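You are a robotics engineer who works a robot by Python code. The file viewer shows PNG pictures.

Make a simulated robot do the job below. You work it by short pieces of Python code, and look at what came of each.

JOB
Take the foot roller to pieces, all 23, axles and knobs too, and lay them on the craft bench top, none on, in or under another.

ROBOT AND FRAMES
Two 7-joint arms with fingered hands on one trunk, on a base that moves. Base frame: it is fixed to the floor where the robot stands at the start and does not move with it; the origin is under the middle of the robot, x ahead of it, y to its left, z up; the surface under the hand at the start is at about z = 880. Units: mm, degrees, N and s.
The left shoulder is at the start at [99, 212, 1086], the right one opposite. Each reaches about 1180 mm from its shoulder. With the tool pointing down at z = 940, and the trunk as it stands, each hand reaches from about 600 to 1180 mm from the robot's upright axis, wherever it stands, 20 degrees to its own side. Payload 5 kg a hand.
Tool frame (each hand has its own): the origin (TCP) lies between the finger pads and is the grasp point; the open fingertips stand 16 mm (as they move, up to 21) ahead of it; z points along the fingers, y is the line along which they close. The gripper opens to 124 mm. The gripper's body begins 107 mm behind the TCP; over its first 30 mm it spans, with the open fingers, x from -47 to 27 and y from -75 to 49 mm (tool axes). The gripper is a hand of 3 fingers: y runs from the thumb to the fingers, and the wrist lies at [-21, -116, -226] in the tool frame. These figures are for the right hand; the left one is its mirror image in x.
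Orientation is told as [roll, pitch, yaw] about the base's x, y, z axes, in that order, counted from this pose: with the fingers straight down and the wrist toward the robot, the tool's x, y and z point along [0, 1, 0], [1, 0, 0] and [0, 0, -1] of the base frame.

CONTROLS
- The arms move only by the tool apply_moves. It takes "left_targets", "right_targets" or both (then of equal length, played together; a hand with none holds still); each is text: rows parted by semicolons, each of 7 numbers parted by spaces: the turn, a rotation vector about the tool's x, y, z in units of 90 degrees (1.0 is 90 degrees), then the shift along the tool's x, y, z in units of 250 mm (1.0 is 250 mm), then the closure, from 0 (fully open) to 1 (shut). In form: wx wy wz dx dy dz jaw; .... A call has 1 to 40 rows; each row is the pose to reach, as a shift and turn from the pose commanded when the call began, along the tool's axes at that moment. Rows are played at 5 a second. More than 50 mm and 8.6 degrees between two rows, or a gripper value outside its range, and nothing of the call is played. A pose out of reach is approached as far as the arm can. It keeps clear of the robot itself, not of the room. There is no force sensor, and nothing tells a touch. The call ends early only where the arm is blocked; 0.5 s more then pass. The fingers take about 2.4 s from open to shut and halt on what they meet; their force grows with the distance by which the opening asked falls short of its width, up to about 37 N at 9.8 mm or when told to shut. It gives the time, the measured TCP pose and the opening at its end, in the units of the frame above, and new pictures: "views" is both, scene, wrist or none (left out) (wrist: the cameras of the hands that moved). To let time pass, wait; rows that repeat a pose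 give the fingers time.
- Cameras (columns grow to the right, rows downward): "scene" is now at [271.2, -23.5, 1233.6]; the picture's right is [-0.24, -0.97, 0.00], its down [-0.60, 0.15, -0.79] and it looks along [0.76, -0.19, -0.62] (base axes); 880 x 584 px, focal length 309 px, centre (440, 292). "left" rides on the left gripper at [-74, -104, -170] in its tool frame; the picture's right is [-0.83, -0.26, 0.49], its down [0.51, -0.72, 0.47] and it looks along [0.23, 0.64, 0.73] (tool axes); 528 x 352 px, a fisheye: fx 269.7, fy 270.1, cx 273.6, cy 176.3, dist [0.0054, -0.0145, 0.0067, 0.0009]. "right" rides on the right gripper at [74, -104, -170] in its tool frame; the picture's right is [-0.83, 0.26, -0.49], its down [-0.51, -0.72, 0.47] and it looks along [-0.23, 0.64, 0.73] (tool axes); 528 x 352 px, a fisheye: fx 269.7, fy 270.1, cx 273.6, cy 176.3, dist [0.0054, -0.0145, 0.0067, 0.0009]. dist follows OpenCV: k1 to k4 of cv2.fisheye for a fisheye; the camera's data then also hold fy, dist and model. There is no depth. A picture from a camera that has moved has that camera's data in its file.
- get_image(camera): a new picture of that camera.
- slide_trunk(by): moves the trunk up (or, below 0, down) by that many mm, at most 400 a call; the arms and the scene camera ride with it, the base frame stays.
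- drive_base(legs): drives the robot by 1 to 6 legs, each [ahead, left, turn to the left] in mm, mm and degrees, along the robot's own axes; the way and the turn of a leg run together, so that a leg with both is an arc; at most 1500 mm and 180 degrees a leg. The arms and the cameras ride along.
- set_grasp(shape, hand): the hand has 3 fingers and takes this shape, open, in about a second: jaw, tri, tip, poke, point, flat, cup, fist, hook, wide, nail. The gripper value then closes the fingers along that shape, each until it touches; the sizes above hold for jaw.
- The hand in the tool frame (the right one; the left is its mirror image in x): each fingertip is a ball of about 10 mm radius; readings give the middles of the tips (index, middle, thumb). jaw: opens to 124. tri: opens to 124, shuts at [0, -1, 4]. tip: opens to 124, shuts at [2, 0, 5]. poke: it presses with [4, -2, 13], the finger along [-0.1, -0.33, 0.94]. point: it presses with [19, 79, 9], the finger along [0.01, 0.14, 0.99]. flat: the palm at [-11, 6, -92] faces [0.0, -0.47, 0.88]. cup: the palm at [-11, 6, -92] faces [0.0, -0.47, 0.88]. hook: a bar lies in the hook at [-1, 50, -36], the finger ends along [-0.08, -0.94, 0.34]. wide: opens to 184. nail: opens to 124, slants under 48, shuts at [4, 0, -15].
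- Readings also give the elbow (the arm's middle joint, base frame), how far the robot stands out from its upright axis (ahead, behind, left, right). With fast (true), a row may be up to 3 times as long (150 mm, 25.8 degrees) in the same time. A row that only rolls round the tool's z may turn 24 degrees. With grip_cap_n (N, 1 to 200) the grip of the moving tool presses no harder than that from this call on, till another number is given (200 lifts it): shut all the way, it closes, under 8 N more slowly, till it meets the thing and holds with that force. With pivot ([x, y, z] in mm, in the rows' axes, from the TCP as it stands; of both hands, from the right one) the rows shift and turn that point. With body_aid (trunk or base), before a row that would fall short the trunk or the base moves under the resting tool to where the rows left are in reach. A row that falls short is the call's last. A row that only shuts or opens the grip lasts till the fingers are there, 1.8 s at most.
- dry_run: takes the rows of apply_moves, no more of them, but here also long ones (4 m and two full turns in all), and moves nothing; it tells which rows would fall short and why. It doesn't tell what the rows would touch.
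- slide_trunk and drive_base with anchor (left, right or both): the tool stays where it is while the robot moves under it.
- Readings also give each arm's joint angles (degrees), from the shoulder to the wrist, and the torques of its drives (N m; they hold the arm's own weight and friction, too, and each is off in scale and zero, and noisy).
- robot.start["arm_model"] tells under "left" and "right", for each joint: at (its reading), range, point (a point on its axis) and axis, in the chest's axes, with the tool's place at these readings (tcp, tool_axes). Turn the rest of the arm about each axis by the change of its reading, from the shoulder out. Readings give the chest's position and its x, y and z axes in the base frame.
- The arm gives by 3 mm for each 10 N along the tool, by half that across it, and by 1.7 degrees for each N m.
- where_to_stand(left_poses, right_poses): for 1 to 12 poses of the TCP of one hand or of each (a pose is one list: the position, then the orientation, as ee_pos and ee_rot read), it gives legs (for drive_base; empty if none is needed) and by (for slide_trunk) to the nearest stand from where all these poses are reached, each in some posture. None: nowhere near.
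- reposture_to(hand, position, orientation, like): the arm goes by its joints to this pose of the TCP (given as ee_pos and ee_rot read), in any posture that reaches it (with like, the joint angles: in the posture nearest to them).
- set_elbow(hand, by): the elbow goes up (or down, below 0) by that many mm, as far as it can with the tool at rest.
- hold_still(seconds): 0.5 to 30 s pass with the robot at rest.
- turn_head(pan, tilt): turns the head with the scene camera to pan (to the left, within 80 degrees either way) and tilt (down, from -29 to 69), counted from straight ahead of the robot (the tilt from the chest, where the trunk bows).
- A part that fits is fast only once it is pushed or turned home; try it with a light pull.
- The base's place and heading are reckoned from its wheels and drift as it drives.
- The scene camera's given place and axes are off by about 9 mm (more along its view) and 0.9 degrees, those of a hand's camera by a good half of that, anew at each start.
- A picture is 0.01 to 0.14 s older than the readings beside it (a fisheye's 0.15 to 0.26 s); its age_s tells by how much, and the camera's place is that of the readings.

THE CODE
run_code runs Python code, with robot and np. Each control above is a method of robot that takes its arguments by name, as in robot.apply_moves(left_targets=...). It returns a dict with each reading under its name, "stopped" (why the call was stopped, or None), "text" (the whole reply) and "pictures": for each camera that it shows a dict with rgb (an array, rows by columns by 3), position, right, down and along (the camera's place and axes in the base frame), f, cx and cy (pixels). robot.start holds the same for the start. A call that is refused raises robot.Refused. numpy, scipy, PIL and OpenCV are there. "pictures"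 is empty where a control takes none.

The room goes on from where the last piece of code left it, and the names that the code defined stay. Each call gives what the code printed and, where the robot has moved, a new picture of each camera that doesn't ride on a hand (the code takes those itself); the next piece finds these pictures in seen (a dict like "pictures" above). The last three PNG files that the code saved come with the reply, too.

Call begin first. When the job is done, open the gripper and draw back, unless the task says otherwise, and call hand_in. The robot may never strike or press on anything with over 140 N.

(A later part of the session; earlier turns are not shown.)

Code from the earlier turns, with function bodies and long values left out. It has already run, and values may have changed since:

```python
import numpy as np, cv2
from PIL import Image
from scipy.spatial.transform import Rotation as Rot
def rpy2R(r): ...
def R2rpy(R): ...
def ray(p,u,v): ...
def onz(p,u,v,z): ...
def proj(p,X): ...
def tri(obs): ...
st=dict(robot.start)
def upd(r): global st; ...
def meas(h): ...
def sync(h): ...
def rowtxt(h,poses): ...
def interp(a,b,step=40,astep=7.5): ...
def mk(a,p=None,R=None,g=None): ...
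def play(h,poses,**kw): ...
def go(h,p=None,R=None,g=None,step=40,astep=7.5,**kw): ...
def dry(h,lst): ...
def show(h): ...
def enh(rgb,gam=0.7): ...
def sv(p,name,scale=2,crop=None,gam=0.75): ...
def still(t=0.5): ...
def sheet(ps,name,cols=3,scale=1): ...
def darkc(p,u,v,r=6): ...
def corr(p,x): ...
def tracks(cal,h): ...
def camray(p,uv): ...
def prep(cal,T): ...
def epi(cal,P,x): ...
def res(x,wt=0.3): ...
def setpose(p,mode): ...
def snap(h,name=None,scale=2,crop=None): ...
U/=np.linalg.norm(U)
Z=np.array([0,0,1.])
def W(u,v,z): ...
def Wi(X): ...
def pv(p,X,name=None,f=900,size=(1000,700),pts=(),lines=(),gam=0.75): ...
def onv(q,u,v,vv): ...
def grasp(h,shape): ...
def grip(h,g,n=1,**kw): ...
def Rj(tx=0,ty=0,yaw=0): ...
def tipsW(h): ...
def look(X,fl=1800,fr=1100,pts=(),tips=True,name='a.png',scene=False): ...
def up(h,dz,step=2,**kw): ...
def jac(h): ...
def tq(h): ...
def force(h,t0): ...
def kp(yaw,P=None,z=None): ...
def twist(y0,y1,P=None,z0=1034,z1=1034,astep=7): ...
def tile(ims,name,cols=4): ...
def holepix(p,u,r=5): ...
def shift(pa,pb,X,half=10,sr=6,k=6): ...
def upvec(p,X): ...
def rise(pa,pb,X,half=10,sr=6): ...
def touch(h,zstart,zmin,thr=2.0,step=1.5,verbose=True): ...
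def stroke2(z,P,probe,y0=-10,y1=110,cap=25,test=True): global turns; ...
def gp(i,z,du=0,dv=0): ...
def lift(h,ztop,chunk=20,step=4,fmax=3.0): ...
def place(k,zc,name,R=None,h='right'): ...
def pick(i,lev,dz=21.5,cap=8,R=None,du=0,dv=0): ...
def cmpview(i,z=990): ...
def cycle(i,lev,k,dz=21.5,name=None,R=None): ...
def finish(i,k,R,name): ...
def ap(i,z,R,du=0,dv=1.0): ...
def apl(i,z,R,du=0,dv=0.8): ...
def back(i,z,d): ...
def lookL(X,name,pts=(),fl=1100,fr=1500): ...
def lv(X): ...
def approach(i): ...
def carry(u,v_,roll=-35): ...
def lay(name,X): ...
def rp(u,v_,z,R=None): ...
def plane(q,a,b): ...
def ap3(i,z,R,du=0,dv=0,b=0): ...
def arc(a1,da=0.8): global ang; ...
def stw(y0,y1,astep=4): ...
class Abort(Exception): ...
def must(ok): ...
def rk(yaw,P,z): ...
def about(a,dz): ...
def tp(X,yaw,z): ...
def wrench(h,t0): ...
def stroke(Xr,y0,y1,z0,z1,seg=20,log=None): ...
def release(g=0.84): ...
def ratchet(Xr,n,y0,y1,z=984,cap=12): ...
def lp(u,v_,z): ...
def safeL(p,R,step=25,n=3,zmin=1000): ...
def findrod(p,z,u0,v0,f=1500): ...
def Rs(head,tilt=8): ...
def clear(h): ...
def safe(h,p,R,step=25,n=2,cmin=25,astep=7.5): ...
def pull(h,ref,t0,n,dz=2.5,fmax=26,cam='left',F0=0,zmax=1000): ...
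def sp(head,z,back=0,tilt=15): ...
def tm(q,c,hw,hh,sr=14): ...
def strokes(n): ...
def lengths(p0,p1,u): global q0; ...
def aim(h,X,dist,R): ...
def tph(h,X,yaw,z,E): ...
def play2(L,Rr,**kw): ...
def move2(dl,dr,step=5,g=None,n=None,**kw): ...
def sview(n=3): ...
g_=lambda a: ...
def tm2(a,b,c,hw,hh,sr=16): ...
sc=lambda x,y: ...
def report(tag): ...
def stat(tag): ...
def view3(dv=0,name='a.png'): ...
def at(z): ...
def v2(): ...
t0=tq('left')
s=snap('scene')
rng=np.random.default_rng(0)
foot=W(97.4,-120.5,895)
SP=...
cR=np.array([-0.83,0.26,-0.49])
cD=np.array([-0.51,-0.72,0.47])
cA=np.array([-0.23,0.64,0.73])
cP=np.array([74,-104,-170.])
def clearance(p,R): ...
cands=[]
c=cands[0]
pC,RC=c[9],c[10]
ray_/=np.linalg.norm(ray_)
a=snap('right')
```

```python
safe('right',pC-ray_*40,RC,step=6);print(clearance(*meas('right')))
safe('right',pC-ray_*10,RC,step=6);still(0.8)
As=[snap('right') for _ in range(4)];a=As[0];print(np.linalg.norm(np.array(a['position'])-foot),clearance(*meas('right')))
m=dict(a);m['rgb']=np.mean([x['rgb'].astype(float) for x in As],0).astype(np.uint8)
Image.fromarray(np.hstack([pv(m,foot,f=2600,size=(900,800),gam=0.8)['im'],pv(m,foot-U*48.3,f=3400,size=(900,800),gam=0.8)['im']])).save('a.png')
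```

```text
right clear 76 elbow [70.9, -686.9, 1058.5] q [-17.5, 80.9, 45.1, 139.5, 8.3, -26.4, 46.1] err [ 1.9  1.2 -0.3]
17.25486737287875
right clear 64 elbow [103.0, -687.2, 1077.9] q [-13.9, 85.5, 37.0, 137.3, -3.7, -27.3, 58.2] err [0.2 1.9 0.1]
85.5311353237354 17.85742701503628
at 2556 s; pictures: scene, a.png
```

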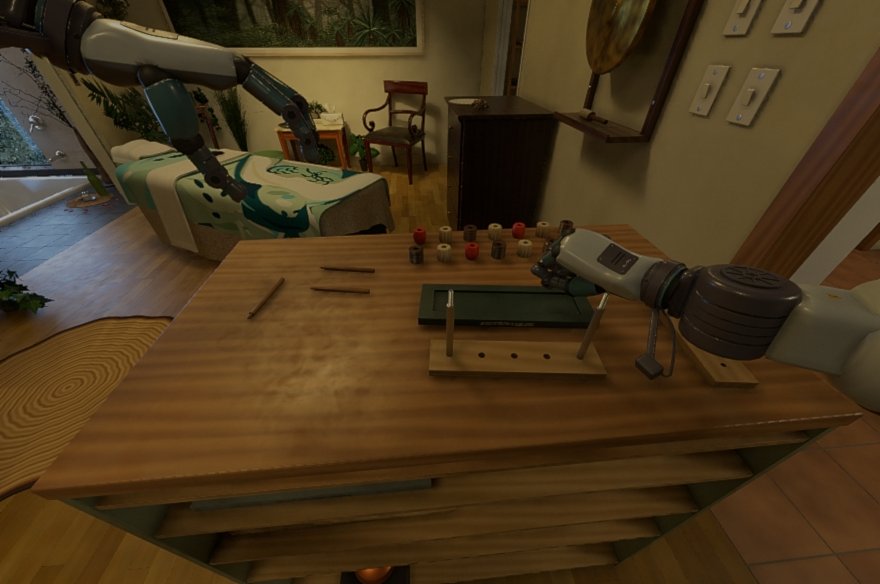

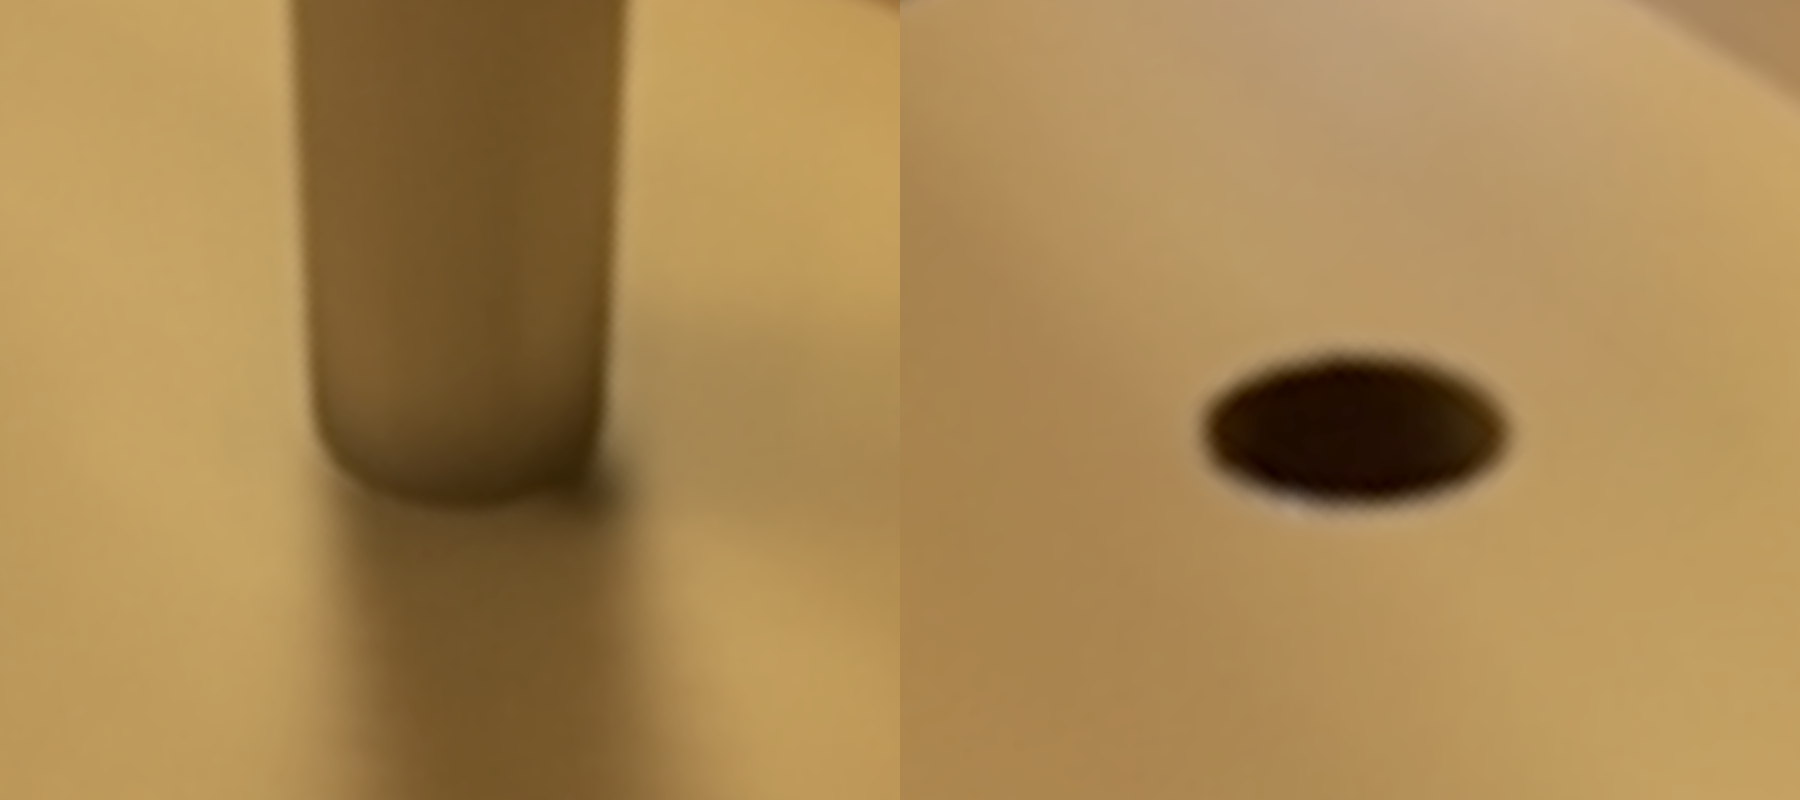

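```python
safe('right',pC-ray_*70,RC,step=8)
safe('right',pC-ray_*150+U*20+Z*30,RC,step=15)
safe('right',W(270,20,1140),RC,step=25)
safe('right',W(300,0,1190),Rj(0,-20,60),step=25)
grasp('right','jaw')
safe('left',W(-360,-30,1190),Rj(0,-20,-60),step=25)
grasp('left','jaw');still(3)
show('left');show('right')
s=snap('scene');l=snap('left');r_=snap('right')
q=pv(s,W(-70,20,880),f=880,size=(1950,800),gam=0.6);Image.fromarray(q['im']).save('a.png')
Image.fromarray(np.hstack([pv(l,W(-200,60,880),f=750,size=(1000,750))['im'],pv(r_,W(120,60,880),f=750,size=(1000,750))['im']])).save('b.png')
```

```text
right clear 92 elbow [44.8, -683.5, 1043.1] q [-20.4, 76.9, 52.2, 141.5, 19.3, -26.1, 35.9] err [-0.1  0.1 -1.8]
right clear 176 elbow [-38.0, -668.7, 1053.4] q [-34.0, 68.1, 81.7, 143.8, 57.9, -26.4, 7.9] err [0.9 0.5 0.1]
right clear 224 elbow [-40.1, -666.5, 1069.2] q [-38.3, 68.6, 95.5, 127.9, 97.8, -28.6, -27.7] err [ 0.2 -0.5 -0.4]
right clear 268 elbow [82.9, -689.2, 1107.8] q [-33.4, 84.4, 103.5, 102.2, 125.7, -74.9, -29.2] err [ 4.   0.  -0.1]
left clear 200 elbow [422.7, 558.2, 1139.4] q [128.8, 50.1, -63.2, 96.9, 121.6, -67.3, -26.4] err [ 0.1 -1.5 -1.7]
left t 2575.2 pos [724.9, 109.2, 1188.3] rot [0.1, -20.1, -76.7] gap 117.7 err [ 0.2 -1.5 -1.7] q [128.8, 50.1, -63.2, 96.9, 121.6, -67.3, -26.4] elb [420.6, 562.8, 1142.2]
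right t 2575.2 pos [567.7, -530.2, 1189.9] rot [-0.1, -19.8, 43.1] gap 116.5 err [ 3.8 -0.1 -0.1] q [-33.4, 84.4, 103.5, 102.2, 125.5, -74.9, -29.2] elb [82.9, -689.2, 1107.8]
at 2575 s; pictures: scene, a.png, b.png
```

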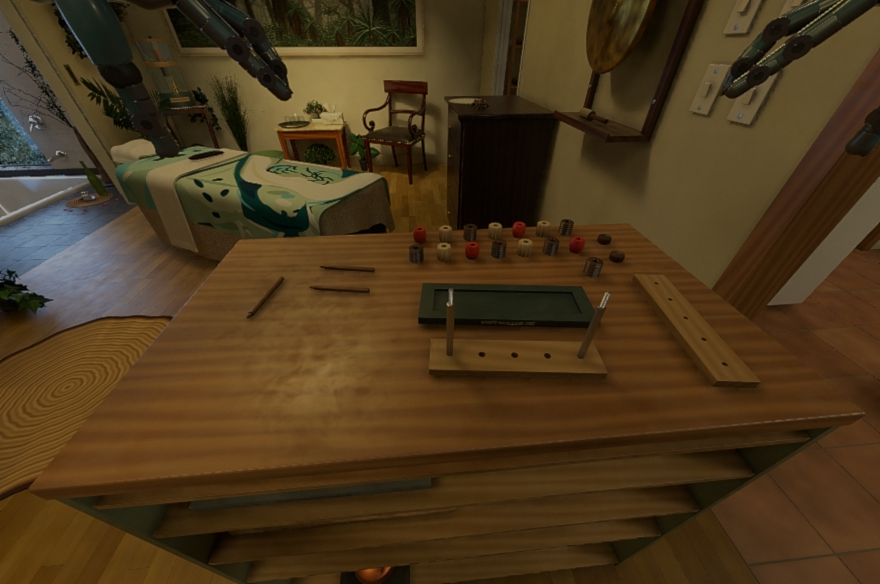

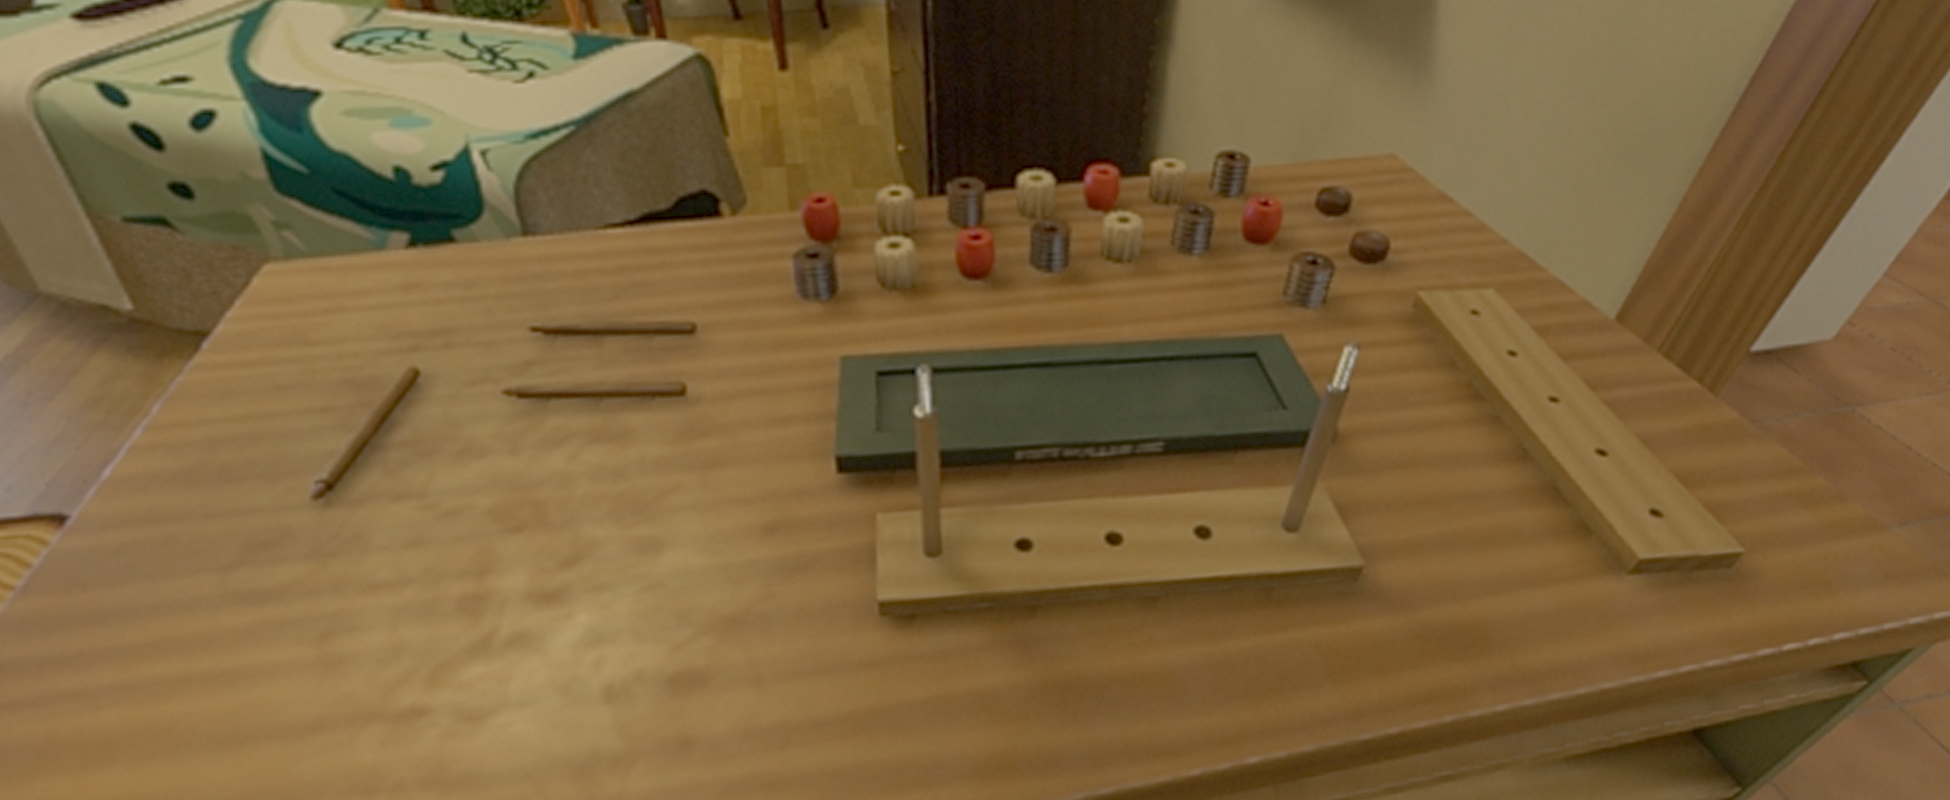

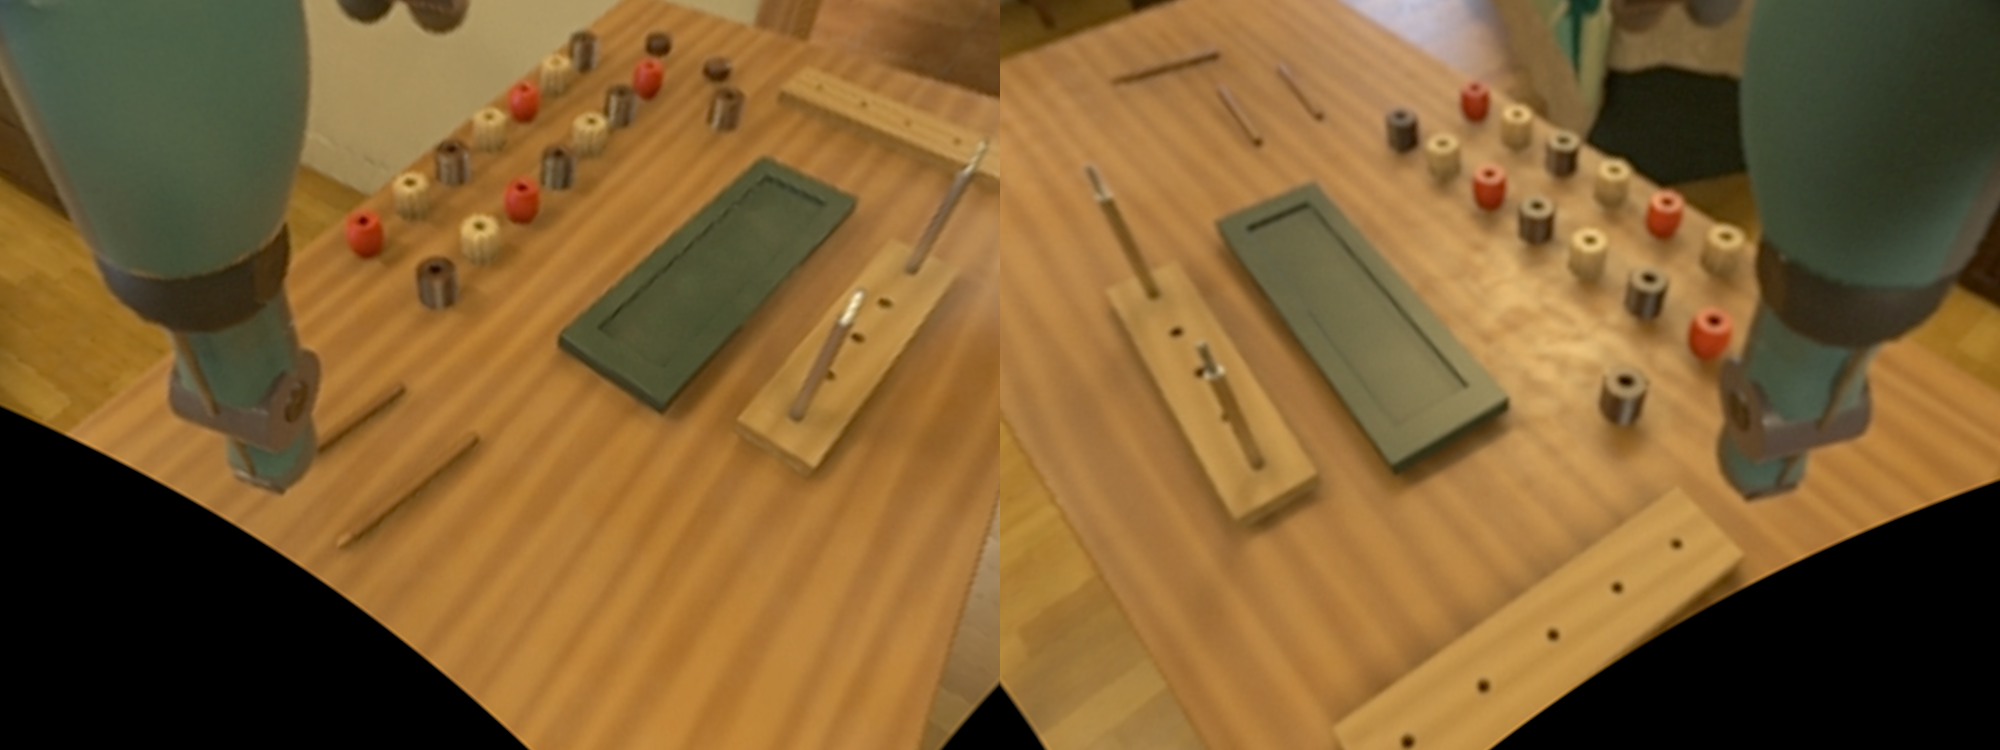

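```python
a=robot.start['pictures']['scene']['rgb'];b=snap('scene')['rgb']
Image.fromarray(np.hstack([enh(a,0.65),enh(b,0.65)])).save('a.png')
```

```text
at 2577 s; pictures: a.png
```

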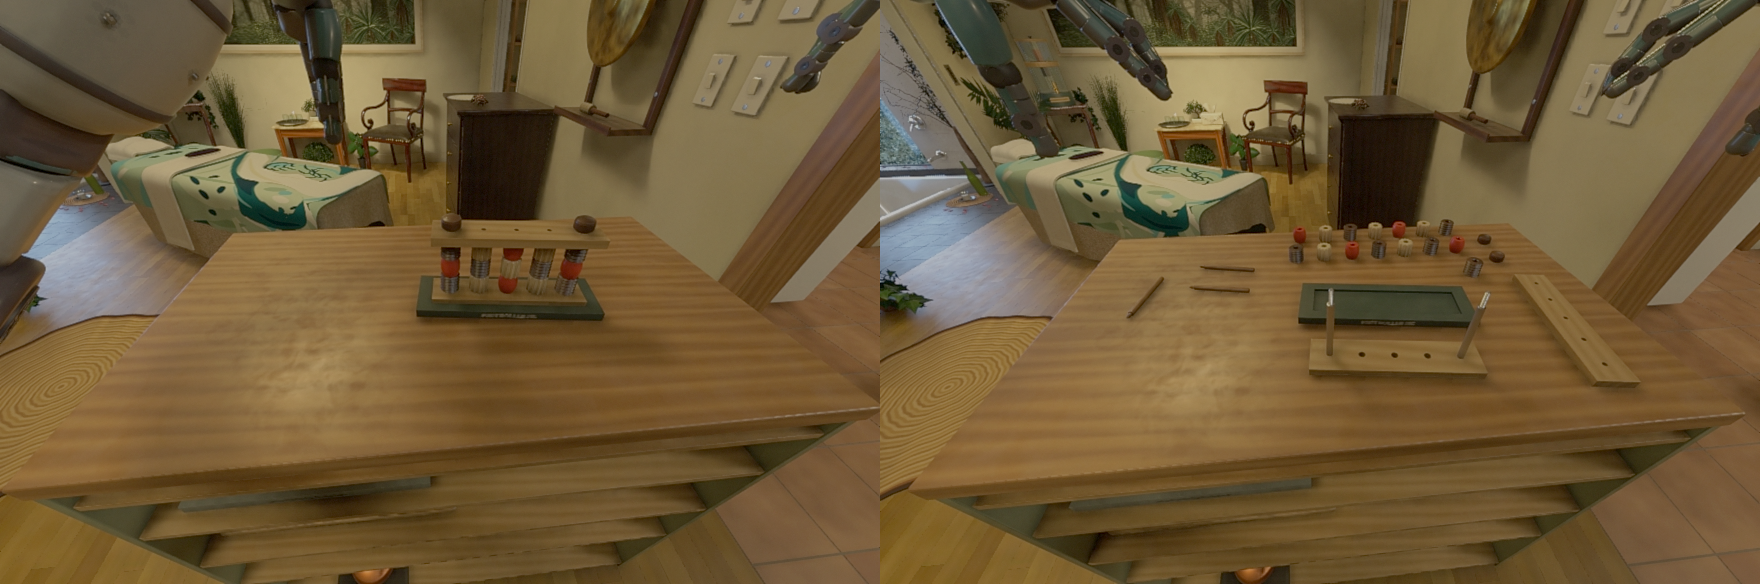

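Request:
hand_in()

```text
Handed in.
```

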